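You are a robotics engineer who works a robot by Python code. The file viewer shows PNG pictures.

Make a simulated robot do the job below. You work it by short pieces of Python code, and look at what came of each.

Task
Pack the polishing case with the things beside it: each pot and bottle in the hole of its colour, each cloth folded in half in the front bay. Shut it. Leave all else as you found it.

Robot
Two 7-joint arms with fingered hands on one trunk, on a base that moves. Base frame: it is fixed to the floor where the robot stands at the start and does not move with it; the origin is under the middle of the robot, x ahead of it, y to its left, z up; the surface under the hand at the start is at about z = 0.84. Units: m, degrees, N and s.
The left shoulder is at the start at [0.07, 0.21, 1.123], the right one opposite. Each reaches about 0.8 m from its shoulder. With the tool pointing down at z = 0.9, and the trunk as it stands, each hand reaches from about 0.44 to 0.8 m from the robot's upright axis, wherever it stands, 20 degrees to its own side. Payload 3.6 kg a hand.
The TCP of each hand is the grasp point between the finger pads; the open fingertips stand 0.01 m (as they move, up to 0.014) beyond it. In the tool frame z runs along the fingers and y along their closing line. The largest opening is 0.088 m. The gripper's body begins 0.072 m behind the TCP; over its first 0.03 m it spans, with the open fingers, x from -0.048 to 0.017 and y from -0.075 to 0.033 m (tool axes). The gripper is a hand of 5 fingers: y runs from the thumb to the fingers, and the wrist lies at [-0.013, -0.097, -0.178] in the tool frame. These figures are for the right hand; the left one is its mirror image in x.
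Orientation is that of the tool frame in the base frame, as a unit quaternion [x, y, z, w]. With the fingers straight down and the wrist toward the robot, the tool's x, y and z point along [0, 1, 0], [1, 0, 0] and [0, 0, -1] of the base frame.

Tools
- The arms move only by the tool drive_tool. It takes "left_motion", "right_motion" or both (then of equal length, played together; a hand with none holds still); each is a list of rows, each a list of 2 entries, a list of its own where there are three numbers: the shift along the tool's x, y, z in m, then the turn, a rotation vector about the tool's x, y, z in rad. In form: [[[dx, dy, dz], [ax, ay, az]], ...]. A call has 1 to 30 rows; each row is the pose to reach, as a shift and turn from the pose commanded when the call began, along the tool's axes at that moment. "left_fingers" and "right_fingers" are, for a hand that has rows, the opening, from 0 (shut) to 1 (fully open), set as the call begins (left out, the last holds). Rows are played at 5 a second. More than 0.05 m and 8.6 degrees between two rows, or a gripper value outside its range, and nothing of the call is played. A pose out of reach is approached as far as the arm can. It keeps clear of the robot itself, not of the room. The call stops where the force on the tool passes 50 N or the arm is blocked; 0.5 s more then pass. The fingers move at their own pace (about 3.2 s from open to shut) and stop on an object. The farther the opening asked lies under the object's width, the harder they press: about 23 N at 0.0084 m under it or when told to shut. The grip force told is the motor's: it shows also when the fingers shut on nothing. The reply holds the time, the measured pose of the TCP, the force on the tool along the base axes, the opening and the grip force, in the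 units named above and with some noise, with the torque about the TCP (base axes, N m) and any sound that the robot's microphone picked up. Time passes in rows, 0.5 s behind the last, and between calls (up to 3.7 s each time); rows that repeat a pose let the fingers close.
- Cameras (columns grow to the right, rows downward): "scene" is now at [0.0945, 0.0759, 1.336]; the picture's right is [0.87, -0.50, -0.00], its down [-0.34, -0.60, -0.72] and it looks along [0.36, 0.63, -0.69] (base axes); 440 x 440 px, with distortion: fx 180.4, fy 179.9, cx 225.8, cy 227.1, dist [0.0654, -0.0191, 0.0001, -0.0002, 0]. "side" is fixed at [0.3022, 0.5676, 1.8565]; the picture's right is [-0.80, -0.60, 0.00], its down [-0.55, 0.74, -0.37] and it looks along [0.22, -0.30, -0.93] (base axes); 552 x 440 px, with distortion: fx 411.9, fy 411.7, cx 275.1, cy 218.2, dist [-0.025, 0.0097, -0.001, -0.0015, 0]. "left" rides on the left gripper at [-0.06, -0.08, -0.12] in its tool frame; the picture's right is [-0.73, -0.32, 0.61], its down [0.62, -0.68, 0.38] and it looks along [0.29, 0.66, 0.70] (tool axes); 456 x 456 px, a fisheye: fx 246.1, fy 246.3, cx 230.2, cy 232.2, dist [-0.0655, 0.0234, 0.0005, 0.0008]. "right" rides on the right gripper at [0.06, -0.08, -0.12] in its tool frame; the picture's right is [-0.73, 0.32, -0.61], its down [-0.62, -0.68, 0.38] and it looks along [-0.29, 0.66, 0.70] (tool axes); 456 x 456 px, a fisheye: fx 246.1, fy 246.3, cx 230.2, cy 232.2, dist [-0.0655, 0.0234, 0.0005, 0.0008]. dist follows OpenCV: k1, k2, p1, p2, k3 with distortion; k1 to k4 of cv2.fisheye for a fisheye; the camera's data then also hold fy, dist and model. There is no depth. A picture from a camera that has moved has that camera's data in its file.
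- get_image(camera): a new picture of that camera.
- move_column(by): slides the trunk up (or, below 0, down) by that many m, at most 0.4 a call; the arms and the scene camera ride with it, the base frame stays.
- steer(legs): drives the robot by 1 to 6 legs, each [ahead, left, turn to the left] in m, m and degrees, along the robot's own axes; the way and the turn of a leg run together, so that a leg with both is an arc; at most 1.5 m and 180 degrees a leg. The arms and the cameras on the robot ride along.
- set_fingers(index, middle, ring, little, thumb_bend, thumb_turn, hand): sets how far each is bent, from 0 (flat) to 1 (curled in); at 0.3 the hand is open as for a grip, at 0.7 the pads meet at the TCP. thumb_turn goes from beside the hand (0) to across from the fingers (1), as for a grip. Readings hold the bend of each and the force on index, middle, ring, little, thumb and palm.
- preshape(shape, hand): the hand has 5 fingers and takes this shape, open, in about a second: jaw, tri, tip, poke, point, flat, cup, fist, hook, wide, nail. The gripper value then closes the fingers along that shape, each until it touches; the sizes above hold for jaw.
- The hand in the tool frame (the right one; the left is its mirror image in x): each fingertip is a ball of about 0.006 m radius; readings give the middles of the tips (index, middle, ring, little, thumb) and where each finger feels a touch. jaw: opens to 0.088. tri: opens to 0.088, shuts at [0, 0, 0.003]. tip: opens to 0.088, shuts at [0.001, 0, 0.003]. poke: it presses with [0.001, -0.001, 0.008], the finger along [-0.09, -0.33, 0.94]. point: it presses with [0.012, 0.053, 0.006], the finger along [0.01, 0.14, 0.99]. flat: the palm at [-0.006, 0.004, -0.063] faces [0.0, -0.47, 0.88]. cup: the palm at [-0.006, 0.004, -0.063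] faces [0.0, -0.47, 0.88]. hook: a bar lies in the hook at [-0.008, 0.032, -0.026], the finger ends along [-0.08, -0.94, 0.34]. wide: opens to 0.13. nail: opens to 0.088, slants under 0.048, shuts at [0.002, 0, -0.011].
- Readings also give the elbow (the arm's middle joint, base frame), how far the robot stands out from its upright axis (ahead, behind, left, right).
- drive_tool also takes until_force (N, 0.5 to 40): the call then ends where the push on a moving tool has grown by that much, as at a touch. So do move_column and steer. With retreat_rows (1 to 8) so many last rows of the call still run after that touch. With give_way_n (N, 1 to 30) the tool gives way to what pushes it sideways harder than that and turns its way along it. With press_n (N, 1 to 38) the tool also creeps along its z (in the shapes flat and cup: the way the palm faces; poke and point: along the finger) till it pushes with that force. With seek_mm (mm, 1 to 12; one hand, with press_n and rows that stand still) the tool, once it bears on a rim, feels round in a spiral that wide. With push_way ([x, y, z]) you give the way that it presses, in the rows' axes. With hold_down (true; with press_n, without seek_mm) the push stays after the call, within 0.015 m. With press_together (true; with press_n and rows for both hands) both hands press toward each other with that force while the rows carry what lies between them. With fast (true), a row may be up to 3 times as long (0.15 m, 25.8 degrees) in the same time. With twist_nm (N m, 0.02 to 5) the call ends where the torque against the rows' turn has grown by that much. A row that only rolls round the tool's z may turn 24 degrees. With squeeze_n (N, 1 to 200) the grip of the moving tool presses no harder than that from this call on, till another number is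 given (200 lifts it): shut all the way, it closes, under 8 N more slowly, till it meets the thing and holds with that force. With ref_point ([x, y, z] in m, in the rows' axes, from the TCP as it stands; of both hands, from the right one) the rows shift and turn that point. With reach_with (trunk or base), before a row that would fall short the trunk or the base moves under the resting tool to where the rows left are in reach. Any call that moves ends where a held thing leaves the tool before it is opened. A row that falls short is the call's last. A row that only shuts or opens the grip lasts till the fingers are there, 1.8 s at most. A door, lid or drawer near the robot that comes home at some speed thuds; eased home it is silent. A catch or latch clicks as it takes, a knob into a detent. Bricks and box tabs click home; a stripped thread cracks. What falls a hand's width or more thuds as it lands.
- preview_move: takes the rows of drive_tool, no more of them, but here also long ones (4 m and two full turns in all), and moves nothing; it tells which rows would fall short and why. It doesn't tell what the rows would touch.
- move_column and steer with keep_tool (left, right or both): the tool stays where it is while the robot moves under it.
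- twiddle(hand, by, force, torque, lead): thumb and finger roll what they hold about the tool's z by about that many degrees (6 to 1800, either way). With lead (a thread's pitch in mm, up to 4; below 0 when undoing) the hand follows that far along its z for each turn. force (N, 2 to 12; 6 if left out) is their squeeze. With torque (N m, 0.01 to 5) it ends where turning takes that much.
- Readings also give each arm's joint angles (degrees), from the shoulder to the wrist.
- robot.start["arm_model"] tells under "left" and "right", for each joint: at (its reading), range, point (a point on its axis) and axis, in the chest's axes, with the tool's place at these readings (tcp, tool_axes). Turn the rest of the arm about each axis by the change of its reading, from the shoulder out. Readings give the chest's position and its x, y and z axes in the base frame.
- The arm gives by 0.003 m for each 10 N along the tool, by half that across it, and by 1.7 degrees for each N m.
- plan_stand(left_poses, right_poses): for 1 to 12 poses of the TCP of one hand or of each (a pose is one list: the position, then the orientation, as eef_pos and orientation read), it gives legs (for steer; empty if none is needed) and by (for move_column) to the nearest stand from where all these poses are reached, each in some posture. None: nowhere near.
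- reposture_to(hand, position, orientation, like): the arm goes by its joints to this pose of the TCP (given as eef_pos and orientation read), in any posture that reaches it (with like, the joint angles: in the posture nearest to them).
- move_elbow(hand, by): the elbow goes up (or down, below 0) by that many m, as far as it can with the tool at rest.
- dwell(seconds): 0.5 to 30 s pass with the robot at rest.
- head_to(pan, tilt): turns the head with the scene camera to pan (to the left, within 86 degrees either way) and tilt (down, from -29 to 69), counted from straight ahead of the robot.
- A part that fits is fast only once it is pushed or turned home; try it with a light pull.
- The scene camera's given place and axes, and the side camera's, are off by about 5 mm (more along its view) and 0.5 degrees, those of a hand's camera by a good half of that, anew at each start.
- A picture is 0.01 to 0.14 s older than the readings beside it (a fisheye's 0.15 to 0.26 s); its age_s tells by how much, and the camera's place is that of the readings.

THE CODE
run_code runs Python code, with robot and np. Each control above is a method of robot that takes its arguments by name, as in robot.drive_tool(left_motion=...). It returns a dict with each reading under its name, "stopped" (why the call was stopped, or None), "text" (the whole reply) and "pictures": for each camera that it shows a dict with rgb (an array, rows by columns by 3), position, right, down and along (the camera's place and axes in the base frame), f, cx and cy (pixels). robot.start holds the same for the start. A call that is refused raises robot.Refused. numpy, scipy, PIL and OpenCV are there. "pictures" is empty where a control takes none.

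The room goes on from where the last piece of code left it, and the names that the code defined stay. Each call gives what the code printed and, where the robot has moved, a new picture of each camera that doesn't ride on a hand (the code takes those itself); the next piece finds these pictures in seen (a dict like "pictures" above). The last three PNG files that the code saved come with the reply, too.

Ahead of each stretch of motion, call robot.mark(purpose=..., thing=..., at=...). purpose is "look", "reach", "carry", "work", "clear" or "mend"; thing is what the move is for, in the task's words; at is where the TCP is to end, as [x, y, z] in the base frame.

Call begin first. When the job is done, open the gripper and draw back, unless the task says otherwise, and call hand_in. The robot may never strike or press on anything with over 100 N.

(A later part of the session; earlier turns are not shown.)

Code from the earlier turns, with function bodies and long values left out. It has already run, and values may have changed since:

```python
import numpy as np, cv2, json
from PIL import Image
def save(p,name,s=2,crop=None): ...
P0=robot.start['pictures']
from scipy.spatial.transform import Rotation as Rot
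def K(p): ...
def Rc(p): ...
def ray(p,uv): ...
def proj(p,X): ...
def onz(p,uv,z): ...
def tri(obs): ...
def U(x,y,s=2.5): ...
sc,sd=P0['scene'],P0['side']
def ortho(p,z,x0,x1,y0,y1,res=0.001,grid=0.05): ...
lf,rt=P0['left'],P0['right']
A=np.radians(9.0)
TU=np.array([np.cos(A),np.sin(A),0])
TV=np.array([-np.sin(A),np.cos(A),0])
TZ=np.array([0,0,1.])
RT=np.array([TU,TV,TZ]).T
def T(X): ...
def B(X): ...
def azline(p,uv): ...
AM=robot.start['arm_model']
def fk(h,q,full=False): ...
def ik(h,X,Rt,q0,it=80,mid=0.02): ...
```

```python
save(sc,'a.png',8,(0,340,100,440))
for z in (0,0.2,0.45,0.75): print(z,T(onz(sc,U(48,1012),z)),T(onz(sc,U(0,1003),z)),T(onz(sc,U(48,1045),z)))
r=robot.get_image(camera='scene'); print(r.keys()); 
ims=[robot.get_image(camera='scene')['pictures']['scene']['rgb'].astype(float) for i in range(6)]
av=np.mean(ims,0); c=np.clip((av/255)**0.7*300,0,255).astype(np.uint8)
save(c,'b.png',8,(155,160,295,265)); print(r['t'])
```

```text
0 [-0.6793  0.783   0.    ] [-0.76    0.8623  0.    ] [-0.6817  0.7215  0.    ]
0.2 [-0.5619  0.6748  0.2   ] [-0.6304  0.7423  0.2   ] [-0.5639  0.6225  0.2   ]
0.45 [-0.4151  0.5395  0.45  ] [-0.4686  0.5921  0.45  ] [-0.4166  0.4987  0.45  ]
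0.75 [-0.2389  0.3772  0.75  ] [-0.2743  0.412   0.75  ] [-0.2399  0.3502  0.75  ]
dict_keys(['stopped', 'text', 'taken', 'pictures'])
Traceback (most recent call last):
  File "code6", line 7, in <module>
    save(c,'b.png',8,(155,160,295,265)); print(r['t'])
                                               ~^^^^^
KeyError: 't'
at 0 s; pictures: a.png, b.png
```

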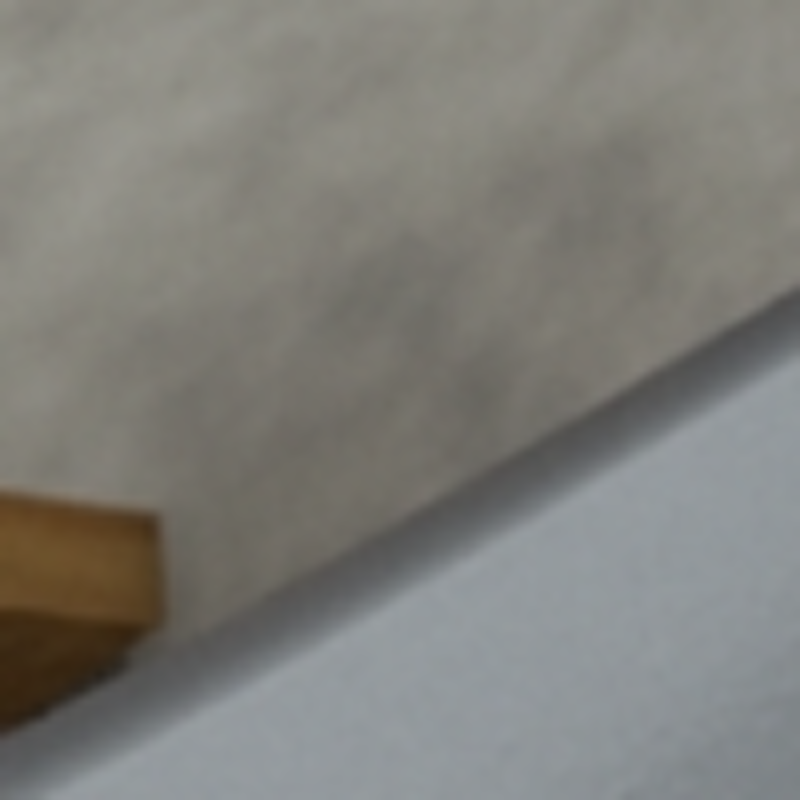

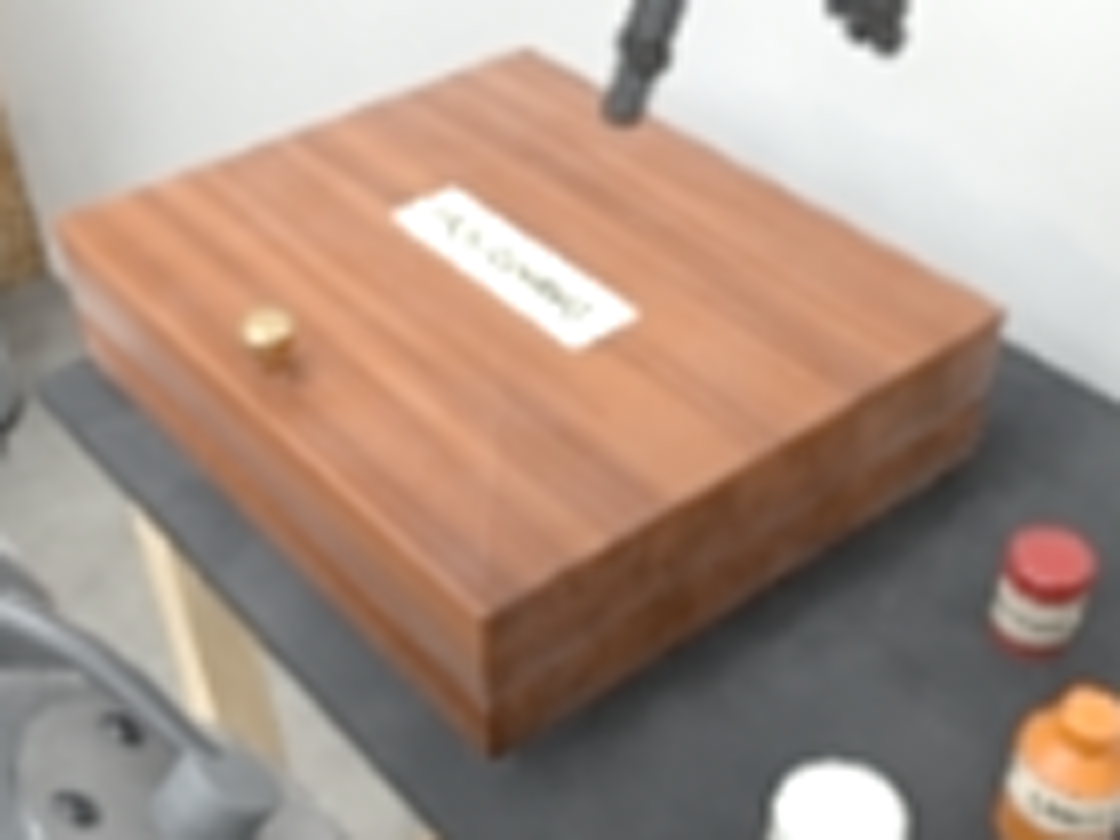

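```python
S=dict(robot.start); LOG=[]
R0=np.array([[0,1,0],[1,0,0],[0,0,-1.]]).T
def ori(yaw=0,pitch=0,roll=0,pv=0):
    # table frame; pitch>0: fingers swing forward (about own x); roll about own y; pv: swing forward about table v
    return (Rot.from_euler('y',-pv,degrees=True)*Rot.from_euler('z',yaw,degrees=True)*Rot.from_euler('y',-pitch,degrees=True)*Rot.from_euler('x',roll,degrees=True)).as_matrix()@R0
def cur(h):
    return T(S[h+'_eef_pos']), RT.T@Rot.from_quat(S[h+'_orientation']).as_matrix()
def upd(r,show=True):
    for k,v in r.items():
        if k not in('pictures',): S[k]=v
    if show: st(r)
    return r
def st(r=None):
    print('t',S['t'],'stopped:',S.get('stopped'))
    for h in('left','right'):
        X,R=cur(h); print(' ',h,X,'z',R[:,2].round(2),'y',R[:,1].round(2),'F',T(S[h+'_wrist_force']).round(1),'w',S[h+'_gripper_width'],'g',S[h+'_finger_force'],'q',np.round(S[h+'_joint angles']).astype(int))
    if r is not None:
        ex=[l for l in r['text'].split('\n') if not l.startswith(('left_','right_','t:','trunk travel','robot x','stands out','chest ','head pan'))]
        if ex: print('  >>',' | '.join(ex))
HU,HZ,LL,LT=0.630,0.881,0.317,0.052
def lidpt(s,n,v,th):
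    t=np.radians(th); return np.array([HU-s*np.cos(t)+n*np.sin(t),v,HZ+s*np.sin(t)+n*np.cos(t)])
def test(h,poses,stand,q0=None):
    q=S[h+'_joint angles'] if q0 is None else q0
    for X,R in poses:
        q,e,a,m=ik(h,np.array(X)-np.array(stand),R,q)
        el=fk(h,q,True)[2][3]+stand
        print(h,np.round(X,3),'err %.3f %.1f margin %.0f'%(e,a,m),np.round(q).astype(int),'elbow',el.round(2))
    return q
for stand in [(0,0.26,1.25)]:
    test('right',[(lidpt(0.295,0.068,0.566,th),ori(90,pv=22-th)) for th in (0,12,25)],stand)
    test('left',[(lidpt(0.297,0.027,0.69,th),ori(0,90-p)) for th,p in ((25,30),(45,45),(65,60),(85,75),(100,82))],stand)
print(robot.plan_stand.__doc__)
```

```text
right [0.335 0.566 0.949] err 0.010 0.9 margin 0 [  84  -23 -110   82 -133   46 -148] elbow [0.34 0.19 1.21]
right [0.356 0.566 1.009] err 0.000 0.0 margin 2 [  93  -21 -105   77 -102   40 -165] elbow [0.34 0.19 1.26]
right [0.391 0.566 1.067] err 0.010 17.7 margin 0 [  85  -21  -84   61  -89   58 -172] elbow [0.34 0.19 1.23]
left [0.372 0.69  1.031] err 0.000 0.0 margin 4 [ 101  121 -143  124   80   41  -19] elbow [-0.07  0.74  1.2 ]
left [0.439 0.69  1.11 ] err 0.000 0.0 margin 14 [ 35 115 -69 130 125  34 -30] elbow [0.02 0.76 1.34]
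left [0.529 0.69  1.162] err 0.000 0.0 margin 11 [-11 136 -24 115 135  21  -4] elbow [0.13 0.69 1.46]
left [0.631 0.69  1.179] err 0.000 0.0 margin 25 [-41 122  30  82 102 -28  18] elbow [0.2  0.72 1.37]
left [0.708 0.69  1.169] err 0.002 0.2 margin 0 [-66 138  50  45 124 -42  -6] elbow [0.3  0.66 1.33]
None
at 0 s; pictures: none, as the robot has not moved
```

```python
def swivels(h,X,R,stand,n=14):
    rng=np.random.default_rng(0); rg=np.array(AM[h]['range']); out=[]
    for i in range(n):
        q,e,a,m=ik(h,np.array(X)-np.array(stand),R,rng.uniform(rg[:,0]*.8,rg[:,1]*.8),it=60)
        if e<.002 and a<1: out.append((m,q))
    out.sort(key=lambda t:-t[0]); return out
for stand in [(0,0.40,1.22),(-0.03,0.36,1.22)]:
    print('--- right knob',stand)
    for yaw in (0,45):
        test('right',[(lidpt(0.295,0.068,0.566,th),ori(yaw,pv=12-th)) for th in (0,12,25)],stand)
    print('--- left knob')
    for yaw in (0,-60,-90):
        test('left',[(lidpt(0.295,0.068,0.566,th),ori(yaw,pv=15-th)) for th in (0,12,25)],stand)
    print('right straddle')
    test('right',[(lidpt(0.297,0.027,0.43,th),ori(0,90-p)) for th,p in ((25,30),(45,45),(65,60),(85,70),(100,78))],stand)
```

```text
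--- right knob (0, 0.4, 1.22)
right [0.335 0.566 0.949] err 0.034 6.2 margin 0 [ 110  -23 -120  106 -118   81  -36] elbow [0.33 0.33 1.3 ]
right [0.356 0.566 1.009] err 0.000 0.0 margin 2 [ 122  -21 -114  104 -101   70  -52] elbow [0.31 0.32 1.36]
right [0.391 0.566 1.067] err 0.000 0.0 margin 10 [ 123  -13 -110   92  -81   68  -78] elbow [0.32 0.28 1.37]
right [0.335 0.566 0.949] err 0.000 0.0 margin 12 [ 102  -11 -118  117 -144   68  -77] elbow [0.36 0.27 1.27]
right [0.356 0.566 1.009] err 0.000 0.0 margin 21 [ 107   -2 -109  113 -122   57  -94] elbow [0.36 0.23 1.3 ]
right [0.391 0.566 1.067] err 0.000 0.0 margin 26 [ 108    3 -101  100  -93   54 -121] elbow [0.36 0.2  1.31]
--- left knob
left [0.335 0.566 0.949] err 0.081 8.9 margin 0 [-11  47 -32 144 -11 -81  55] elbow [0.05 0.82 1.  ]
left [0.356 0.566 1.009] err 0.075 10.9 margin 0 [ 105   63 -118  144   39  -81  100] elbow [0.23 0.87 1.25]
left [0.391 0.566 1.067] err 0.000 0.0 margin 5 [ 121   57 -115  139   75  -75   83] elbow [0.24 0.85 1.31]
left [0.335 0.566 0.949] err 0.035 4.4 margin 0 [ 36  82 -66 144  37 -39  16] elbow [0.12 0.91 1.17]
left [0.356 0.566 1.009] err 0.000 0.0 margin 2 [ 57  78 -64 142  76 -53   4] elbow [0.15 0.9  1.18]
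left [0.391 0.566 1.067] err 0.000 0.0 margin 18 [ 89  69 -83 126 103 -63  -2] elbow [0.2  0.88 1.22]
left [0.335 0.566 0.949] err 0.000 0.0 margin 4 [ 44  78 -65 140  78 -45 -38] elbow [0.14 0.9  1.17]
left [0.356 0.566 1.009] err 0.000 0.0 margin 12 [ 68  73 -73 132 102 -59 -39] elbow [0.18 0.89 1.18]
left [0.391 0.566 1.067] err 0.000 0.0 margin 11 [ 91  64 -88 115 123 -70 -40] elbow [0.23 0.87 1.23]
right straddle
right [0.372 0.43  1.031] err 0.060 44.4 margin 0 [ 140  -23 -133  132 -114   81   19] elbow [0.26 0.33 1.42]
right [0.439 0.43  1.11 ] err 0.001 0.7 margin 0 [ 150  -23 -133  132 -128   81  -13] elbow [0.22 0.33 1.45]
right [0.529 0.43  1.162] err 0.000 0.0 margin 10 [ 134    7 -123  115 -128   71  -58] elbow [0.3  0.18 1.42]
right [0.631 0.43  1.179] err 0.000 0.0 margin 18 [ 120    9 -113   85 -117   63  -92] elbow [0.34 0.17 1.36]
right [0.708 0.43  1.169] err 0.000 0.0 margin 21 [ 108   -1 -106   50 -106   60 -121] elbow [0.36 0.22 1.31]
--- right knob (-0.03, 0.36, 1.22)
right [0.335 0.566 0.949] err 0.046 6.3 margin 0 [ 103  -23 -118   94 -121   81  -47] elbow [0.31 0.29 1.27]
right [0.356 0.566 1.009] err 0.005 0.6 margin 0 [ 114  -23 -112   90 -102   73  -62] elbow [0.29 0.29 1.32]
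right [0.391 0.566 1.067] err 0.000 0.0 margin 3 [ 118  -20 -110   77  -81   71  -86] elbow [0.29 0.28 1.34]
right [0.335 0.566 0.949] err 0.000 0.0 margin 10 [  97  -13 -115  105 -141   65  -87] elbow [0.33 0.24 1.25]
right [0.356 0.566 1.009] err 0.000 0.0 margin 16 [ 103   -7 -107  100 -118   55 -103] elbow [0.33 0.21 1.28]
right [0.391 0.566 1.067] err 0.000 0.0 margin 18 [ 104   -5  -99   85  -90   56 -129] elbow [0.33 0.2  1.29]
--- left knob
left [0.335 0.566 0.949] err 0.063 8.9 margin 0 [ 25  74 -62 144   0 -77  83] elbow [0.1  0.86 1.13]
left [0.356 0.566 1.009] err 0.036 5.4 margin 0 [ 84  74 -95 144  40 -78  82] elbow [0.15 0.85 1.21]
left [0.391 0.566 1.067] err 0.000 0.0 margin 6 [ 115   64 -110  133   75  -75   71] elbow [0.18 0.83 1.28]
left [0.335 0.566 0.949] err 0.000 0.0 margin 3 [ 36  87 -63 141  54 -31   1] elbow [0.07 0.87 1.19]
left [0.356 0.566 1.009] err 0.000 0.0 margin 10 [ 52  81 -58 134  86 -52 -10] elbow [0.11 0.87 1.19]
left [0.391 0.566 1.067] err 0.000 0.0 margin 15 [ 89  71 -83 118 108 -66 -13] elbow [0.17 0.85 1.22]
left [0.335 0.566 0.949] err 0.000 0.0 margin 12 [ 44  81 -63 132  91 -45 -53] elbow [0.1  0.87 1.18]
left [0.356 0.566 1.009] err 0.000 0.0 margin 19 [ 67  75 -72 123 109 -62 -50] elbow [0.14 0.86 1.19]
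left [0.391 0.566 1.067] err 0.000 0.0 margin 7 [ 94  64 -91 106 127 -74 -50] elbow [0.2  0.83 1.23]
right straddle
right [0.372 0.43  1.031] err 0.076 38.8 margin 0 [ 135  -23 -137  123 -119   81    9] elbow [0.25 0.29 1.4 ]
right [0.439 0.43  1.11 ] err 0.000 0.0 margin 0 [ 143  -23 -132  121 -128   81  -23] elbow [0.22 0.29 1.43]
right [0.529 0.43  1.162] err 0.000 0.0 margin 12 [ 130    1 -121  103 -126   69  -63] elbow [0.28 0.17 1.4 ]
right [0.631 0.43  1.179] err 0.000 0.0 margin 19 [ 115    0 -111   69 -116   62  -98] elbow [0.32 0.17 1.34]
right [0.708 0.43  1.169] err 0.031 2.3 margin 0 [ 100  -23  -98    2 -102   56 -147] elbow [0.31 0.29 1.27]
at 0 s; pictures: none, as the robot has not moved
```

```python
def margin(h,poses,stand,q0=None):
    q=S[h+'_joint angles'] if q0 is None else q0; mm=99
    for X,R in poses:
        q,e,a,m=ik(h,np.array(X)-np.array(stand),R,q,it=50)
        mm=min(mm,m if (e<.002 and a<1) else -e*1000-a)
    return round(mm)
import time; t0=time.time()
for u0 in (0,-0.04):
  for v0 in (0.32,0.38):
    for z in (1.22,1.32):
        stand=(u0,v0,z)
        a=[margin('right',[(lidpt(0.295,0.068,0.566,th),ori(yaw,pv=14-th)) for th in (0,15,32)],stand) for yaw in (45,65)]
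        b=margin('left',[(lidpt(0.32,0.027,0.70,32),ori(0,50))]+[(lidpt(0.297,0.027,0.70,th),ori(0,90-p)) for th,p in ((32,40),(45,48),(65,60),(85,72),(100,78))],stand)
        print(stand,a,b)
print(time.time()-t0)
```

```text
(0, 0.32, 1.22) [0, 7] -5
(0, 0.32, 1.32) [2, 8] -55
(0, 0.38, 1.22) [8, 13] -93
(0, 0.38, 1.32) [4, 3] 0
(-0.04, 0.32, 1.22) [4, 0] 4
(-0.04, 0.32, 1.32) [4, -2] -111
(-0.04, 0.38, 1.22) [12, 4] -41
(-0.04, 0.38, 1.32) [4, 2] 9
2.114003896713257
at 0 s; pictures: none, as the robot has not moved
```

```python
from scipy.spatial.transform import Slerp
from scipy.optimize import least_squares
def ik2(h,X,Rt,q0,wq=0.15):
    rg=np.array(AM[h]['range']); c=rg.mean(1); w=(rg[:,1]-rg[:,0])/2; q0=np.clip(np.array(q0,float),rg[:,0]+.1,rg[:,1]-.1)
    def f(q):
        x,R=fk(h,q); m=w-abs(q-c)
        return np.r_[(X-x)*3000,Rot.from_matrix(Rt@R.T).as_rotvec()*600,np.exp(-m/14)*3,(q-q0)*wq*0.1]
    q=least_squares(f,q0,bounds=(rg[:,0],rg[:,1]),max_nfev=25).x
    x,R=fk(h,q); return q,np.linalg.norm(X-x),np.degrees(Rot.from_matrix(Rt@R.T).magnitude()),(w-abs(q-c)).min()
def ptest(h,poses,stand,q0=None,show=False,n=3):
    q=np.array(S[h+'_joint angles'] if q0 is None else q0); x,R=fk(h,q); x=x+stand; mm=[]
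    for X,Rt in poses:
        sl=Slerp([0,1],Rot.from_matrix([R,Rt]))
        for s in np.linspace(0,1,n+1)[1:]:
            q,e,a,m=ik2(h,x+(np.array(X)-x)*s-stand,sl(s).as_matrix(),q)
        mm.append(round(m) if e<.002 and a<1 else -round(e*1000+a))
        if show: print(h,np.round(X,3),mm[-1],np.round(q).astype(int),'elbow',(fk(h,q,True)[2][3]+stand).round(2))
        x,R=np.array(X),Rt
    return mm
t0=time.time()
for stand in [(0,0.32,1.22),(-0.04,0.32,1.25),(-0.04,0.38,1.25),(-0.02,0.36,1.30)]:
        a=[ptest('right',[(lidpt(0.295,0.068,0.566,th),ori(yaw,pv=14-th)) for th in (0,32)],stand) for yaw in (45,65)]
        b=ptest('left',[(lidpt(0.34,0.027,0.70,32),ori(0,50))]+[(lidpt(0.297,0.027,0.70,th),ori(0,90-p)) for th,p in ((32,40),(50,50),(75,66),(100,78))],stand)
        print(stand,a,b,time.time()-t0)
```

```text
(0, 0.32, 1.22) [[3, 10], [9, 11]] [-10, 3, 7, 30, 30] 1.5522181987762451
(-0.04, 0.32, 1.25) [[5, 8], [11, 1]] [4, 10, 15, 35, 31] 3.0042386054992676
(-0.04, 0.38, 1.25) [[12, 20], [17, 4]] [-16, 3, 8, 32, 33] 4.464593410491943
(-0.02, 0.36, 1.3) [[7, 17], [10, 7]] [3, 10, 9, 36, 36] 5.891745567321777
at 0 s; pictures: none, as the robot has not moved
```

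```python
def basepose():
    x,y,hd=S['robot x, y, heading']; t=T([x,y,0]); return np.array([t[0],t[1],hd-9.0])
def leg_to(u,v,hd=0):
    x,y,h0=S['robot x, y, heading']; tgt=B([u,v,0]); d=Rot.from_euler('z',-h0,degrees=True).apply(tgt-[x,y,0])[:2]
    th=np.radians(hd+9-h0)
    V=np.eye(2) if abs(th)<1e-5 else np.array([[np.sin(th),-(1-np.cos(th))],[1-np.cos(th),np.sin(th)]])/th
    a,l=np.linalg.solve(V,d); return [float(a),float(l),float(np.degrees(th))]
def mark(p,thing,X): robot.mark(purpose=p,thing=thing,at=[float(a) for a in B(X)])
mark('reach','knob of the polishing case lid',[0.335,0.566,0.949])
upd(robot.steer(legs=[leg_to(-0.04,0.35)]))
upd(robot.move_column(by=0.15),False)
upd(robot.head_to(pan=20,tilt=55))
print(basepose(),S['chest position'])
def pic(c,n=1):
    ps=[robot.get_image(camera=c)['pictures'][c] for i in range(n)]
    p=dict(ps[-1]); p['rgb']=np.mean([q['rgb'].astype(float) for q in ps],0).round().astype(np.uint8)
    if c in('left','right'): p['tool']=cur(c)
    p['base']=basepose(); p['cam']=c
    return p
P1={c:pic(c,3) for c in('scene','side','left','right')}
save(P1['scene'],'a.png',2.5); save(P1['left'],'b.png',2.5); save(P1['right'],'c.png',2.5)
```

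```text
t 3.2 stopped: None
  left [0.3243 0.7828 1.1184] z [-0.  0. -1.] y [ 1.  0. -0.] F [0.4 0.1 0. ] w 0.0876 g 0.2 q [ 46 120 -28 119 111 -62  14]
  right [0.5274 0.3609 1.2213] z [-0.  0. -1.] y [ 1.  0. -0.] F [-0.4  0.2 -0.4] w 0.0876 g 0.0 q [ 144    4 -125   68  -59   68 -128]
t 7.0 stopped: None
  left [0.3244 0.7835 1.2682] z [-0. -0. -1.] y [ 1.  0. -0.] F [0.5 0.2 0. ] w 0.0876 g 0.0 q [ 46 120 -28 119 111 -62  14]
  right [0.5272 0.3619 1.3711] z [-0. -0. -1.] y [ 1.  0. -0.] F [ 0.2  0.1 -0.5] w 0.0876 g 0.1 q [ 145    4 -125   68  -59   68 -128]
[-0.0385  0.3463  0.3   ] [-0.0936, 0.34, 1.2733]
at 7 s; pictures: scene, side, a.png, b.png, c.png
```

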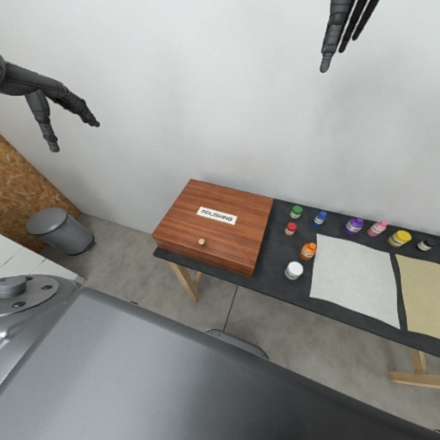

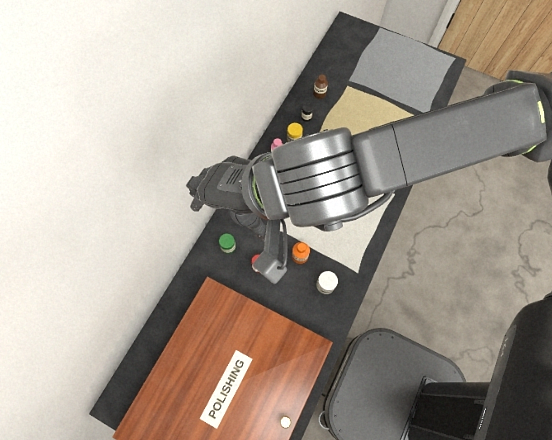

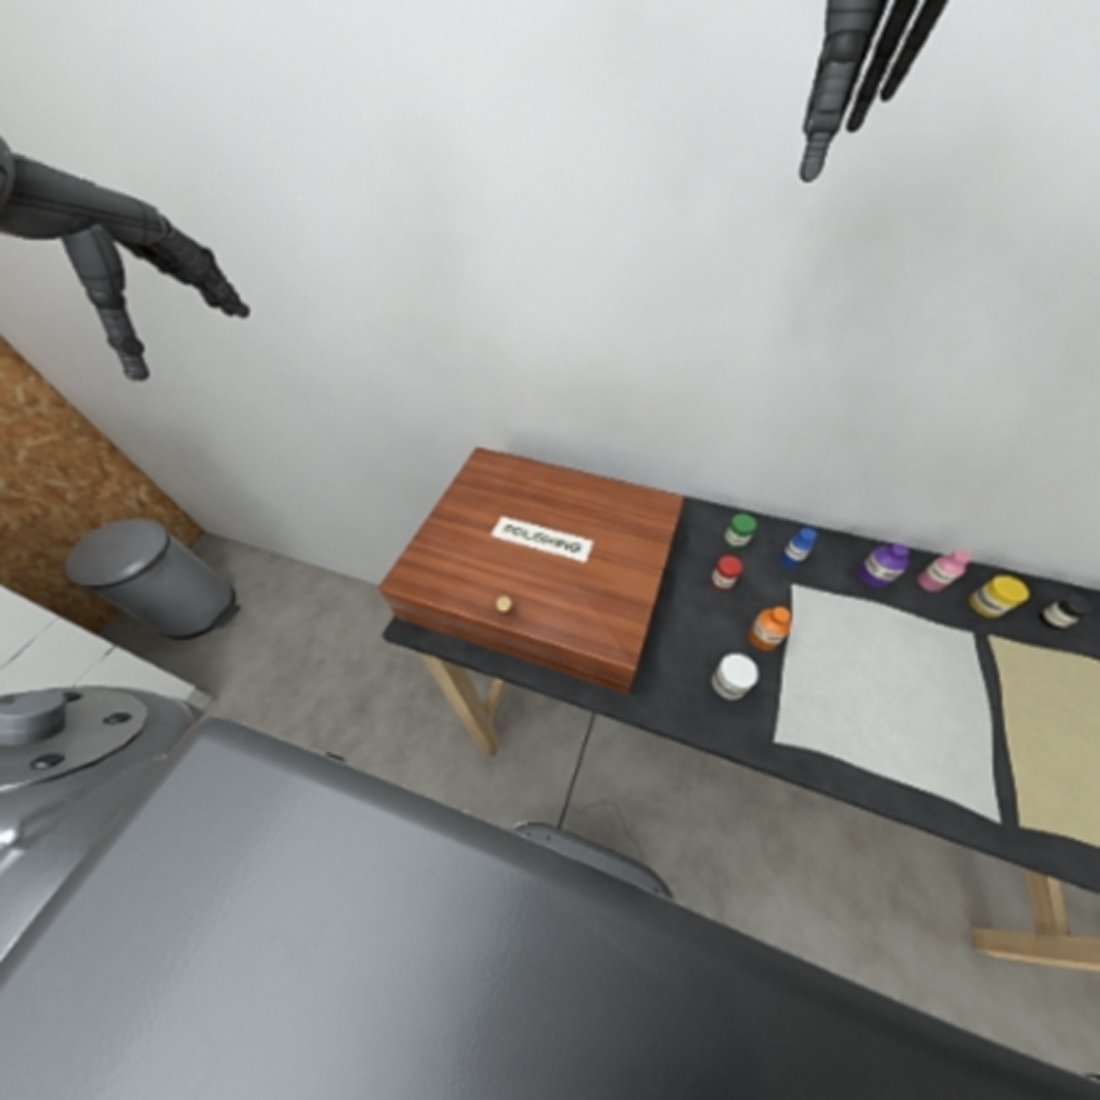

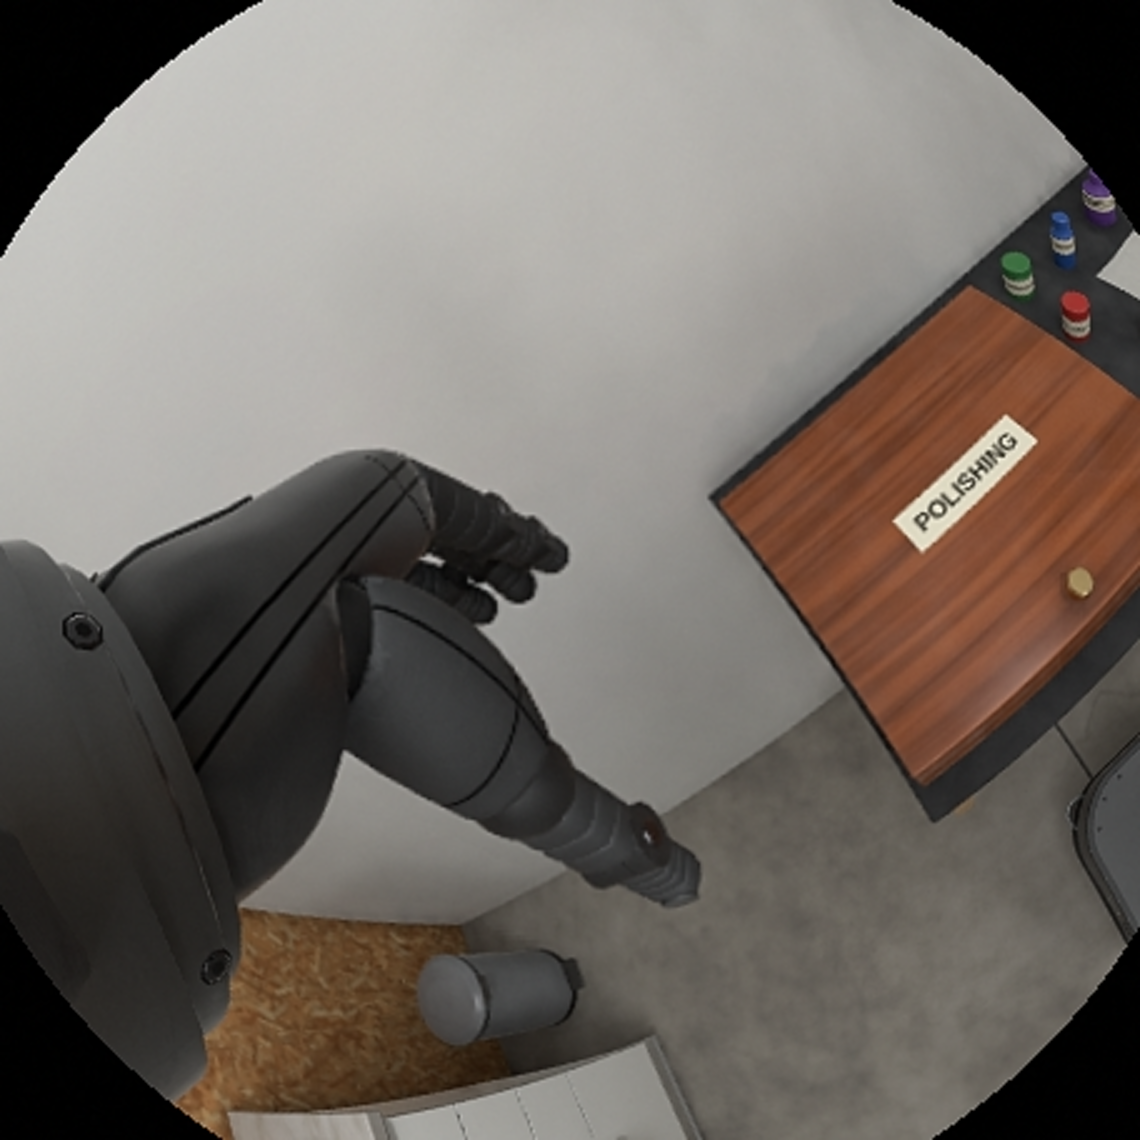

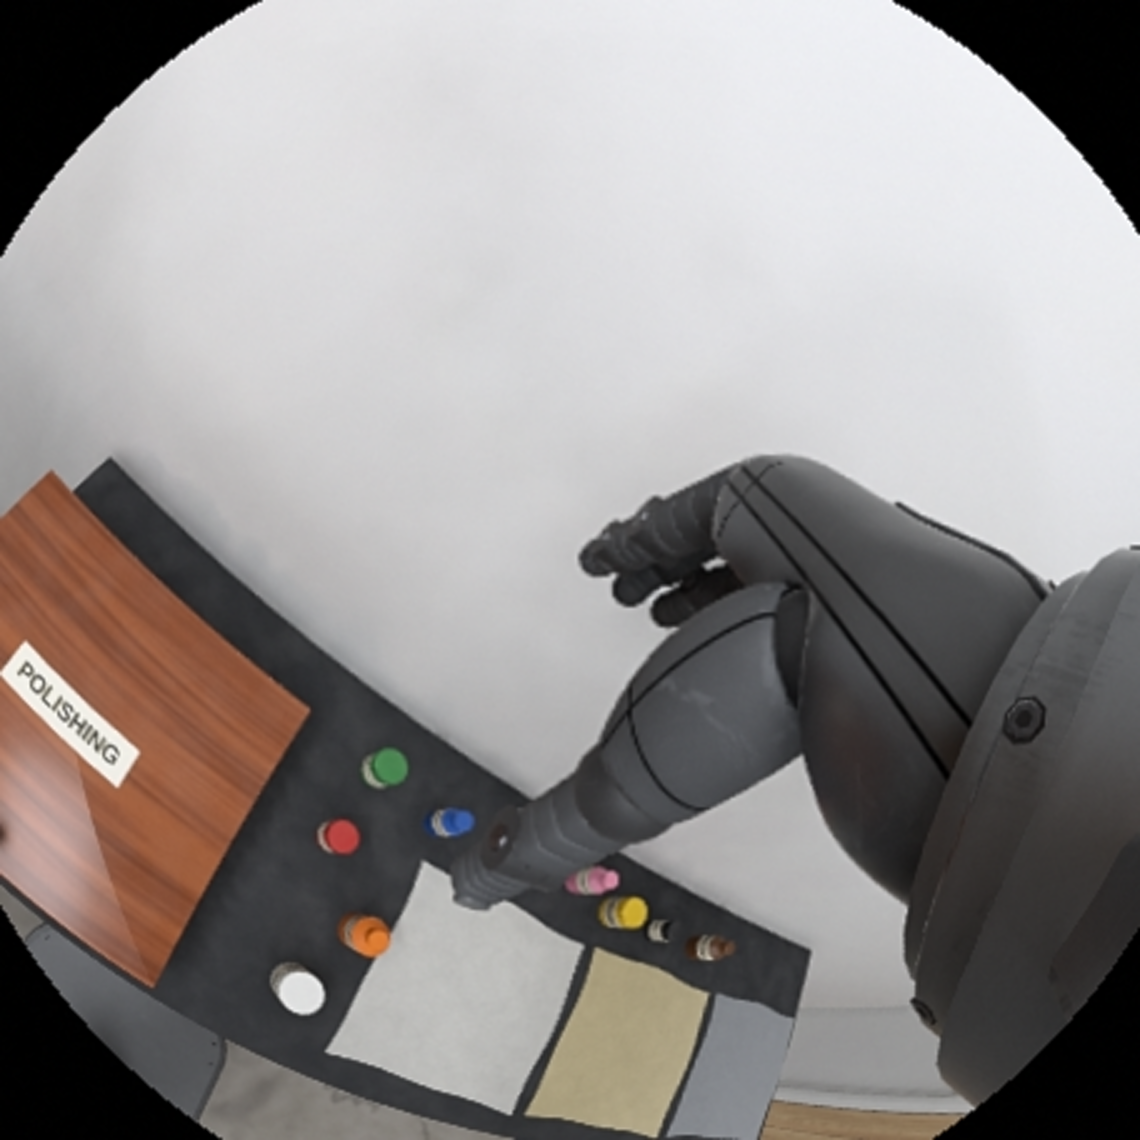

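```python
PICS={}; OBS=[]; STAND=[1]
def reg(name,p,stand=None):
    p=dict(p); p['stand']=STAND[0] if stand is None else stand; p['cam']=p.get('cam'); PICS[name]=p; return p
for c in P0: reg(c+'0',dict(P0[c],cam=c),0)
for c in P1: reg(c+'1',P1[c],1)
def subpix(p,uv,w=3):
    g=cv2.cvtColor(np.asarray(p['rgb']),cv2.COLOR_RGB2GRAY).astype(np.float32)
    c=np.array([[uv]],np.float32); cv2.cornerSubPix(g,c,(w,w),(-1,-1),(3,30,0.01)); c=c.ravel()
    return c if np.linalg.norm(c-uv)<1.2 else np.array(uv)
def ob(pn,d,s=2.5,off=(0,0),sig=0.6):
    for k,xy in d.items():
        uv=np.array(U(*xy,s))+off
        OBS.append((pn,k,uv,sig))
ob('scene0',dict(knob=(471,502),cBR=(702,497),cFR=(540,593),cBL=(553,416),cFL=(406,468),wBL=(790,631),wBR=(1022,785),wFR=(897,1003),wFL=(652,748),yBL=(1045,800),yFL=(926,1027),green=(762,550),red=(715,575),white=(649,655),orange=(729,624),blue=(823,576),purple=(938,631),pink=(1034,672),tFL=(399,521)))
ob('side0',dict(knob=(714,1055),cBR=(520,692),cBL=(283,1093),wBL=(668,566),wBR=(776,385),wFR=(988,486),wFL=(895,683),yBL=(779,369),yFL=(991,468),yFR=(1070,302),yBR=(870,215),green=(567,603),red=(647,651),white=(820,699),orange=(755,617),blue=(622,523),purple=(672,420),pink=(694,355),yellow=(738,322),tBL=(224,1033),tFR=(1166,150),gBL=(873,202),gFL=(1072,288),gFR=(1139,146),l1=(591,876),l2=(631,897),l3=(541,1071),l4=(499,1047)))
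ob('side1',dict(cFR=(332,341.5),tBR=(340,11.5),gBR=(380,28)),s=1)
ob('left0',dict(knob=(609,1108),cBR=(616,571),cFR=(934,957),cBL=(339,864),wBL=(887,458),wBR=(1032,274),yBL=(1036,262),green=(736,478),red=(812,555),white=(1037,683),orange=(966,523),blue=(810,378),purple=(889,273),pink=(922,217),yellow=(980,202),tBL=(386,804),l3=(475,992),l4=(454,943)))
ob('right0',dict(wBL=(37,625),wBR=(282,785),wFR=(186,1065),yBL=(303,793),yFL=(211,1070),yFR=(486,1130),yBR=(547,892),gBL=(564,895),gFL=(503,1127),gFR=(683,1126),gBR=(723,937),tBR=(738,831),blue=(49,531),purple=(181,606),pink=(281,650),yellow=(346,724)))
ob('scene1',dict(knob=(504,603),cBL=(478,447),cBR=(684,497),cFL=(381,589),cFR=(637,667),tFL=(383,636),wBL=(792,585),wFL=(775,742),wFR=(1001,823),wBR=(974,634),yBL=(989,636),yFL=(1018,827),l1=(594,541),l2=(586,562),l3=(491,537),l4=(502,517),green=(743,522),red=(730,565),white=(738,668),orange=(781,613),blue=(808,535),purple=(900,550),pink=(961,557),yellow=(1010,587)))
ob('left1',dict(knob=(1080,582),cBR=(969,285),cBL=(719,502),cFL=(918,779),tBL=(708,497),tFL=(933,822),l1=(1006,415),l2=(1037,441),l3=(922,552),l4=(893,521),wBL=(1097,276),green=(1015,262),red=(1076,301),blue=(1060,218)))
ob('right1',dict(cBL=(52,470),cBR=(311,711),cFR=(154,987),tBL=(110,458),tBR=(811,950),l1=(139,753),l2=(120,787),l4=(25,642),wBL=(423,861),wFL=(326,1051),wFR=(513,1113),wBR=(585,946),yBL=(595,948),yFL=(525,1113),yBR=(708,994),gBL=(716,995),gBR=(796,1018),green=(390,766),red=(343,836),white=(303,993),orange=(376,940),blue=(464,821),pink=(611,880),yellow=(632,912)))
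CAMS=['scene','side','left','right']; CE={c:np.zeros(6) for c in CAMS}; SE={0:np.zeros(3)}; PT={}
def corr(p,ce=None,se=None,world=True):
    # camera with its mount error mended; world=True: also the base's drift
    ce=CE[p['cam']] if ce is None else ce
    R=Rc(p); o=np.array(p['position'])+R@ce[:3]; R=R@Rot.from_rotvec(ce[3:]).as_matrix()
    if p['cam']!='side' and world and p['stand']!=0:
        se=SE.get(p['stand'],np.zeros(3)) if se is None else se
        Rz=Rot.from_rotvec([0,0,se[2]]).as_matrix(); o=Rz@(o-PIV)+PIV+[se[0],se[1],0]; R=Rz@R
    return dict(p,position=o,right=R[:,0],down=R[:,1],along=R[:,2])
PIV=B([0.5,0.5,0])
def BA(show=True):
    names=sorted({o[1] for o in OBS if sum(q[1]==o[1] for q in OBS)>=2}); ob_=[o for o in OBS if o[1] in names]
    for n in names:
        if n not in PT: PT[n]=tri([(corr(PICS[o[0]]),o[2]) for o in ob_ if o[1]==n])[0]
    sts=sorted({PICS[o[0]]['stand'] for o in ob_}-{0})
    x0=np.r_[np.concatenate([CE[c] for c in CAMS]),np.concatenate([SE.get(s,np.zeros(3)) for s in sts]),np.concatenate([PT[n] for n in names])]
    grp={}
    for o in ob_: grp.setdefault(o[0],[]).append(o)
    G=[(pn,np.array([names.index(o[1]) for o in os]),np.array([o[2] for o in os]),np.array([o[3] for o in os])) for pn,os in grp.items()]
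    pri=np.r_[[.004,.004,.007],[.008]*3,[.004,.004,.007],[.008]*3,([.0025,.0025,.004]+[.005]*3)*2,[.02,.02,.02]*len(sts)]
    n0=24+3*len(sts)
    def f(x):
        X=x[n0:].reshape(-1,3); r=[]
        for pn,idx,uv,sg in G:
            p=PICS[pn]; i=CAMS.index(p['cam']); se=x[24+3*sts.index(p['stand']):][:3] if p['stand'] in sts else None
            r.append(((proj(corr(p,x[6*i:6*i+6],se),X[idx]).reshape(-1,2)-uv)/sg[:,None]).ravel())
        return np.r_[np.concatenate(r),x[:n0]/pri,EXTRA(x,names,X,sts)]
    res=least_squares(f,x0,loss='soft_l1',x_scale=0.003,max_nfev=15); x=res.x
    for i,c in enumerate(CAMS): CE[c]=x[6*i:6*i+6]
    for i,s in enumerate(sts): SE[s]=x[24+3*i:27+3*i]
    for n,X in zip(names,x[n0:].reshape(-1,3)): PT[n]=X
    if show:
        for c in CAMS: print(c,(CE[c][:3]*1000).round(1),np.degrees(CE[c][3:]).round(2))
        for s in sts: print('stand',s,(SE[s][:2]*1000).round(1),np.degrees(SE[s][2]).round(2))
        for pn,idx,uv,sg in G:
            e=np.linalg.norm(proj(corr(PICS[pn]),np.array([PT[names[i]] for i in idx])).reshape(-1,2)-uv,axis=1)
            print(pn,'rms %.2f'%np.sqrt((e**2).mean()),[(names[i],round(float(a),1)) for i,a in zip(idx,e) if a>1.3])
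def EXTRA(x,names,X,sts): return []
BA()
for n in PT: print(n,T(PT[n]))
```

```text
scene [-0.2  1.  -0. ] [ 0.17 -0.18  0.45]
side [ 0.1 -1.5  4. ] [ 0.05  0.37 -0.18]
left [-0.3  0.7  1.1] [-0.05  0.12 -0.14]
right [ 0.7 -0.1 -1.4] [0.18 0.13 0.06]
stand 1 [-3.3  1.3] -0.05
scene0 rms 0.50 []
side0 rms 0.41 []
side1 rms 0.21 []
left0 rms 0.53 []
right0 rms 0.43 []
scene1 rms 0.49 []
left1 rms 0.41 []
right1 rms 0.48 []
blue [0.628  0.1813 0.9169]
cBL [0.623  0.7449 0.9356]
cBR [0.6239 0.3772 0.9364]
cFL [0.3076 0.741  0.9356]
cFR [0.3131 0.3752 0.9376]
gBL [ 0.5811 -0.3628  0.8458]
gBR [ 0.5751 -0.586   0.8676]
gFL [ 0.3222 -0.3581  0.8463]
gFR [ 0.32   -0.6014  0.8514]
green [0.641  0.272  0.8919]
knob [0.3326 0.5599 0.9593]
l1 [0.4871 0.4862 0.9374]
l2 [0.4496 0.4849 0.9341]
l3 [0.4479 0.6355 0.9363]
l4 [0.4876 0.6358 0.9359]
orange [0.4677 0.2077 0.917 ]
pink [ 0.6552 -0.0248  0.9162]
purple [0.6402 0.0567 0.9172]
red [0.5465 0.2798 0.8937]
tBL [0.721  0.7549 0.8407]
tBR [ 0.7245 -0.6135  0.8465]
tFL [0.278  0.753  0.8384]
wBL [0.5804 0.1743 0.8441]
wBR [ 0.5764 -0.0739  0.8478]
wFL [0.3188 0.1792 0.8428]
wFR [ 0.3172 -0.0697  0.8459]
white [0.3786 0.2449 0.8936]
yBL [ 0.58   -0.093   0.8463]
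yBR [ 0.5778 -0.3422  0.8464]
yFL [ 0.321  -0.0892  0.8449]
yFR [ 0.3169 -0.342   0.8432]
yellow [ 0.637  -0.0963  0.8939]
at 7 s; pictures: none, as the robot has not moved
```

```python
def cur(h):
    se=SE.get(STAND[0],np.zeros(3)); Rz=Rot.from_rotvec([0,0,se[2]]).as_matrix()
    X=Rz@(np.array(S[h+'_eef_pos'])-PIV)+PIV+[se[0],se[1],0]
    return T(X), RT.T@Rz@Rot.from_quat(S[h+'_orientation']).as_matrix()
def dense(start,wps,blend=0.04):
    P=[start]+[(np.array(X,float),R) for X,R in wps]
    R00=Rot.from_matrix(start[1]); pos=[];rot=[]
    segs=[]
    for a,b in zip(P[:-1],P[1:]):
        ang=Rot.from_matrix(a[1].T@b[1]).magnitude(); segs.append(max(np.linalg.norm(b[0]-a[0]),ang*0.33,1e-5))
    def at(i,s):
        a,b=P[i],P[i+1]; return a[0]+(b[0]-a[0])*s, Rot.from_matrix(a[1])*Rot.from_rotvec(Rot.from_matrix(a[1].T@b[1]).as_rotvec()*s)
    def mix(p,q,s): return p[0]+(q[0]-p[0])*s, p[1]*Rot.from_rotvec((p[1].inv()*q[1]).as_rotvec()*s)
    bl=[0]+[min(blend if np.isscalar(blend) else blend[i],segs[i]*.5,segs[i+1]*.5) for i in range(len(segs)-1)]+[0]
    out=[]
    for i,L in enumerate(segs):
        for s in np.linspace(bl[i]/L,1-bl[i+1]/L,12): out.append(at(i,s))
        if i+1<len(segs):
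            a,m,b=at(i,1-bl[i+1]/L),at(i,1),at(i+1,bl[i+1]/segs[i+1])
            for s in np.linspace(0,1,10)[1:-1]: out.append(mix(mix(a,m,s),mix(m,b,s),s))
    d=[0]+[max(np.linalg.norm(b[0]-a[0]),(a[1].inv()*b[1]).magnitude()*0.33)+1e-9 for a,b in zip(out[:-1],out[1:])]
    return out,np.cumsum(d),mix
def mkrows(h,wps,n=None,step=0.04,blend=0.04,ease=(2.0,3.0),start=None):
    s0=cur(h) if start is None else start; out,c,mix=dense(s0,wps,blend); L=c[-1]
    def prof(n):
        k=np.arange(n)+.5; w=np.minimum(1,np.minimum(k/ease[0] if ease[0] else 9,(n-k)/ease[1] if ease[1] else 9)); w=w*np.ones(n); return w/w.sum()
    if n is None:
        n=1
        while prof(n).max()*L>step: n+=1
    rows=[]
    for s in np.cumsum(prof(n))*L:
        j=min(max(np.searchsorted(c,s),1),len(c)-1); X,R=mix(out[j-1],out[j],min(1,(s-c[j-1])/(c[j]-c[j-1])))
        rows.append([[float(a) for a in s0[1].T@(X-s0[0])],[float(a) for a in (Rot.from_matrix(s0[1]).inv()*R).as_rotvec()]])
    return rows
def go(left=None,right=None,lf=None,rf=None,step=0.04,blend=0.04,hold=0,pre=0,n=None,preview=False,ease=(2.0,3.0),show=True,**kw):
    W={h:w for h,w in(('left',left),('right',right)) if w is not None}
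    if n is None: n=max(len(mkrows(h,w,step=step,blend=blend,ease=ease)) for h,w in W.items())
    a={}
    for h,w in W.items():
        r=mkrows(h,w,n=n,blend=blend,ease=ease); a[h+'_motion']=[[[0,0,0],[0,0,0]]]*pre+r+[r[-1]]*hold
    if preview:
        r=robot.preview_move(**a); print(n,'rows:',r['text']); return r
    if lf is not None: a['left_fingers']=float(lf)
    if rf is not None: a['right_fingers']=float(rf)
    return upd(robot.drive_tool(**a,**kw),show)
HU,HZ,LL,LT=0.6235,0.882,0.313,0.054
KN=np.array([0.3326,0.560,0.9515]); RK=ori(55,pv=14)
RW=[(KN+[0,0,0.12],RK),(KN+[0,0,0.05],RK)]
LW=[(lidpt(0.385,0.027,0.69,33),ori(0,47))]
go(left=LW,right=RW,preview=True)
stand=np.r_[basepose()[:2],1.273]
ptest('left',LW,stand,show=True); ptest('right',RW,stand,show=True)
```

```text
15 rows: left hand would fall short: row 8, 9, 10, 11, 12, 13, 14, 15 (row 8: joint 4 at its end (1 is at the shoulder); short by 0.016 m and 4.0 degrees; the last pose is in reach with the trunk moved by 0.1 m; with reach_with the robot looks for a place from which the rows are in reach)
left fingertips at the last pose, as now bent (base frame): [[0.241, 0.729, 1.149], [0.24, 0.743, 1.15], [0.236, 0.756, 1.152], [0.221, 0.767, 1.161], [0.172, 0.723, 1.078]]
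right fingertips at the last pose, as now bent (base frame): [[0.26, 0.649, 1.007], [0.273, 0.643, 1.008], [0.285, 0.637, 1.014], [0.291, 0.629, 1.032], [0.223, 0.558, 0.995]]
left [0.315 0.69  1.114] -25 [ 116  141 -135  144    3   -8   54] elbow [-0.16  0.76  1.16]
right [0.333 0.56  1.072] 13 [ 106  -10 -108  107 -132   59 -102] elbow [0.32 0.21 1.35]
right [0.333 0.56  1.002] 13 [  91  -10 -111  103 -144   62 -103] elbow [0.33 0.21 1.27]
at 7 s; pictures: scene, side
```

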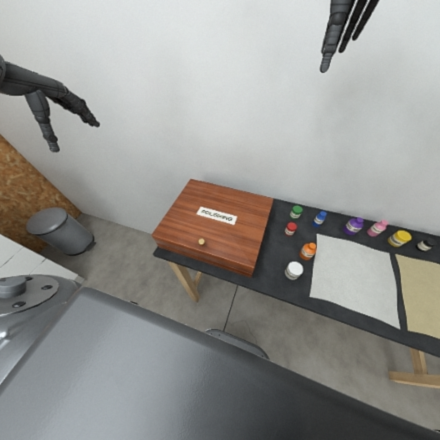

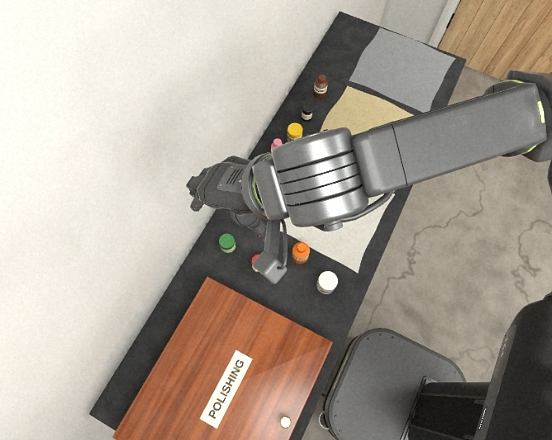

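```python
TH1=30
LW=[(lidpt(0.297,0.025,0.805,TH1),ori(0,90-TH1-3))]
go(left=LW,right=RW,preview=True)
LARC=[(lidpt(0.297,0.025,0.705,th),ori(0,90-p)) for th,p in ((TH1,TH1+3),(40,42),(50,50),(62,59),(75,68),(88,76),(100,82))]
go(left=LW+LARC,preview=True,n=30)
ptest('left',LW+LARC,stand,show=True)
RARC=[(lidpt(HU-KN[0],KN[2]-HZ,KN[1],th),ori(55,pv=14-th)) for th in (0,8,16,23,30)]
go(right=RW+RARC,preview=True,n=30)
```

```text
15 rows: every row is in reach
left fingertips at the last pose, as now bent (base frame): [[0.279, 0.851, 1.093], [0.278, 0.865, 1.094], [0.274, 0.879, 1.095], [0.257, 0.889, 1.102], [0.224, 0.848, 1.011]]
right fingertips at the last pose, as now bent (base frame): [[0.26, 0.649, 1.007], [0.273, 0.643, 1.008], [0.285, 0.637, 1.014], [0.291, 0.629, 1.032], [0.223, 0.558, 0.995]]
30 rows: left hand would fall short: row 24, 25, 26, 27, 28, 29, 30 (row 24: joint 2, 5 at its end (1 is at the shoulder); short by 0.019 m and 3.0 degrees; another posture of the arm reaches the last pose; with reach_with the robot looks for a place from which the rows are in reach)
left fingertips at the last pose, as now bent (base frame): [[0.632, 0.806, 1.176], [0.631, 0.82, 1.175], [0.628, 0.833, 1.178], [0.622, 0.845, 1.194], [0.534, 0.795, 1.163]]
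left [0.379 0.805 1.052] 0 [ 130  134 -147  116   49   12    6] elbow [-0.11  0.79  1.13]
left [0.379 0.705 1.052] -31 [ 136  147 -147  132 -117    8  163] elbow [-0.12  0.74  1.08]
left [0.412 0.705 1.092] -19 [ 152  147 -147  132 -126   29  172] elbow [-0.06  0.74  1.04]
left [0.452 0.705 1.126] -32 [ 170  147 -147  129 -126   51  172] elbow [0.01 0.74 1.02]
left [0.506 0.705 1.156] -82 [ 170  134 -147  123 -115   48  172] elbow [0.02 0.79 1.07]
left [0.571 0.705 1.175] -38 [ 134   63 -147   88  -57   17  172] elbow [0.16 0.82 1.36]
left [0.638 0.705 1.18 ] -23 [ 125   44 -147   66  -44   26  172] elbow [0.23 0.76 1.39]
left [0.7   0.705 1.17 ] -5 [ 113   28 -147   40  -35   36  172] elbow [0.29 0.69 1.36]
30 rows: every row is in reach
right fingertips at the last pose, as now bent (base frame): [[0.332, 0.66, 1.08], [0.344, 0.655, 1.076], [0.357, 0.649, 1.076], [0.372, 0.642, 1.088], [0.295, 0.569, 1.096]]
at 7 s; pictures: scene, side
```

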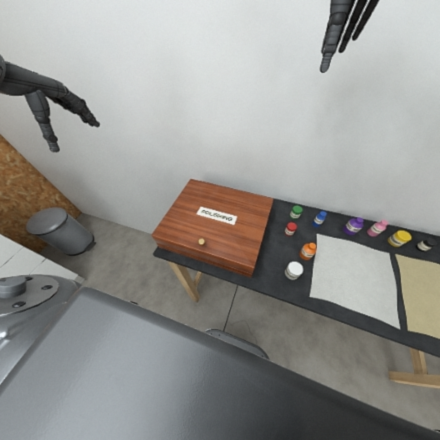

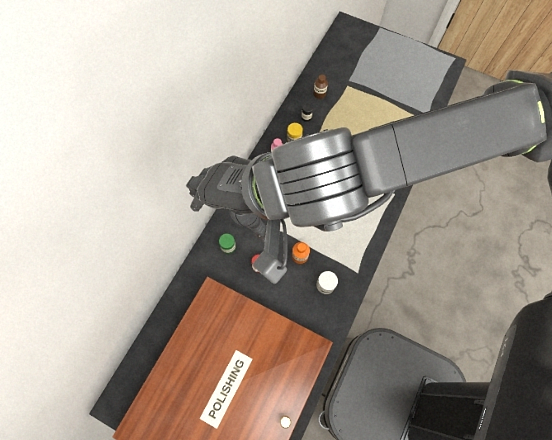

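```python
def multi(h,X,R,stand,n=16):
    rng=np.random.default_rng(1); rg=np.array(AM[h]['range']); out=[]
    for i in range(n):
        q=rng.uniform(rg[:,0]*.7,rg[:,1]*.7); q[3]=90
        q,e,a,m=ik(h,np.array(X)-stand,R,q,it=40)
        q,e,a,m=ik2(h,np.array(X)-stand,R,q,wq=0.02)
        if e<.002 and a<1 and not any(abs(q-o[1]).max()<15 for o in out): out.append((m,q))
    out.sort(key=lambda t:-t[0]); return out
sol=multi('left',*LW[0],stand)
for m,q in sol:
    print(round(m),q.round(),(fk('left',q,True)[2][3]+stand).round(2),ptest('left',LARC,stand,q0=q,n=2))
```

```text
28 [-19.  13.  47. 116.  93. -38. -61.] [-0.05  0.65  0.99] [13, 9, 11, 23, 18, 20, 26]
28 [-14.   9.  50. 116. -91.  45. 119.] [-0.03  0.63  0.98] [13, 9, 9, 0, -14, -11, 1]
27 [  60.  103. -111.  116.   96.   54.  -17.] [-0.01  0.86  1.29] [13, 9, 5, 7, 0, 5, -4]
25 [-41.  37.  35. 116. -22.   9.  71.] [-0.11  0.75  1.08] [13, 9, 11, 23, 26, 14, -4]
22 [ -3.   1.  59. 116.  82. -59. -62.] [0.03 0.59 0.97] [13, 9, 11, 23, 17, 20, 26]
22 [ 37. 102. -91. 116.  98.  59. -17.] [0.01 0.86 1.3 ] [13, 9, 4, 7, 0, 5, -4]
21 [-45.  41.  34. 116.  16.   9.  35.] [-0.11  0.77  1.1 ] [13, 9, 11, 23, 17, 20, 26]
10 [  66.  104. -115.  116.  -85.  -52.  162.] [-0.02  0.86  1.28] [13, 9, 11, 23, 34, 32, 31]
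8 [ 28. 102. -83. 116. -81. -61. 164.] [0.02 0.86 1.31] [13, 9, 11, 23, 33, 31, 31]
6 [161.  72. 133. 116. 106.  75. -13.] [0.07 0.85 1.34] [8, 1, -31, 7, 10, 13, 21]
at 7 s; pictures: none, as the robot has not moved
```

```python
def jpath(h,q1,stand,n=8):
    q0=np.array(S[h+'_joint angles'])
    for s in np.linspace(0,1,n+1):
        x,R,P,_=fk(h,q0+(np.array(q1)-q0)*s,True); print((x+stand).round(2),R[:,2].round(2),'wrist',(P[5]+stand).round(2),'elbow',(P[3]+stand).round(2))
QL=sol[0][1]; jpath('left',QL,stand)
def told(X,R):
    se=SE.get(STAND[0],np.zeros(3)); Rz=Rot.from_rotvec([0,0,se[2]]).as_matrix()
    Xb=Rz.T@(B(X)-PIV-[se[0],se[1],0])+PIV
    return [float(a) for a in Xb],[float(a) for a in Rot.from_matrix(Rz.T@RT@R).as_quat()]
```

```text
[0.33 0.78 1.27] [-0.  0. -1.] wrist [0.23 0.79 1.45] elbow [-0.06  0.83  1.39]
[0.38 0.72 1.25] [ 0.09 -0.02 -1.  ] wrist [0.27 0.77 1.42] elbow [0.   0.85 1.35]
[0.41 0.67 1.24] [ 0.2  -0.12 -0.97] wrist [0.3  0.75 1.39] elbow [0.05 0.86 1.3 ]
[0.43 0.63 1.24] [ 0.33 -0.26 -0.91] wrist [0.32 0.75 1.36] elbow [0.08 0.86 1.24]
[0.45 0.62 1.23] [ 0.46 -0.39 -0.8 ] wrist [0.32 0.76 1.31] elbow [0.08 0.84 1.17]
[0.46 0.64 1.22] [ 0.6  -0.45 -0.66] wrist [0.32 0.77 1.26] elbow [0.07 0.81 1.1 ]
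[0.46 0.68 1.18] [ 0.74 -0.4  -0.55] wrist [0.29 0.79 1.2 ] elbow [0.05 0.76 1.05]
[0.44 0.74 1.13] [ 0.83 -0.24 -0.5 ] wrist [0.25 0.81 1.13] elbow [0.   0.71 1.01]
[0.38 0.8  1.05] [ 0.84 -0.   -0.54] wrist [0.18 0.82 1.07] elbow [-0.05  0.65  0.99]
at 7 s; pictures: none, as the robot has not moved
```

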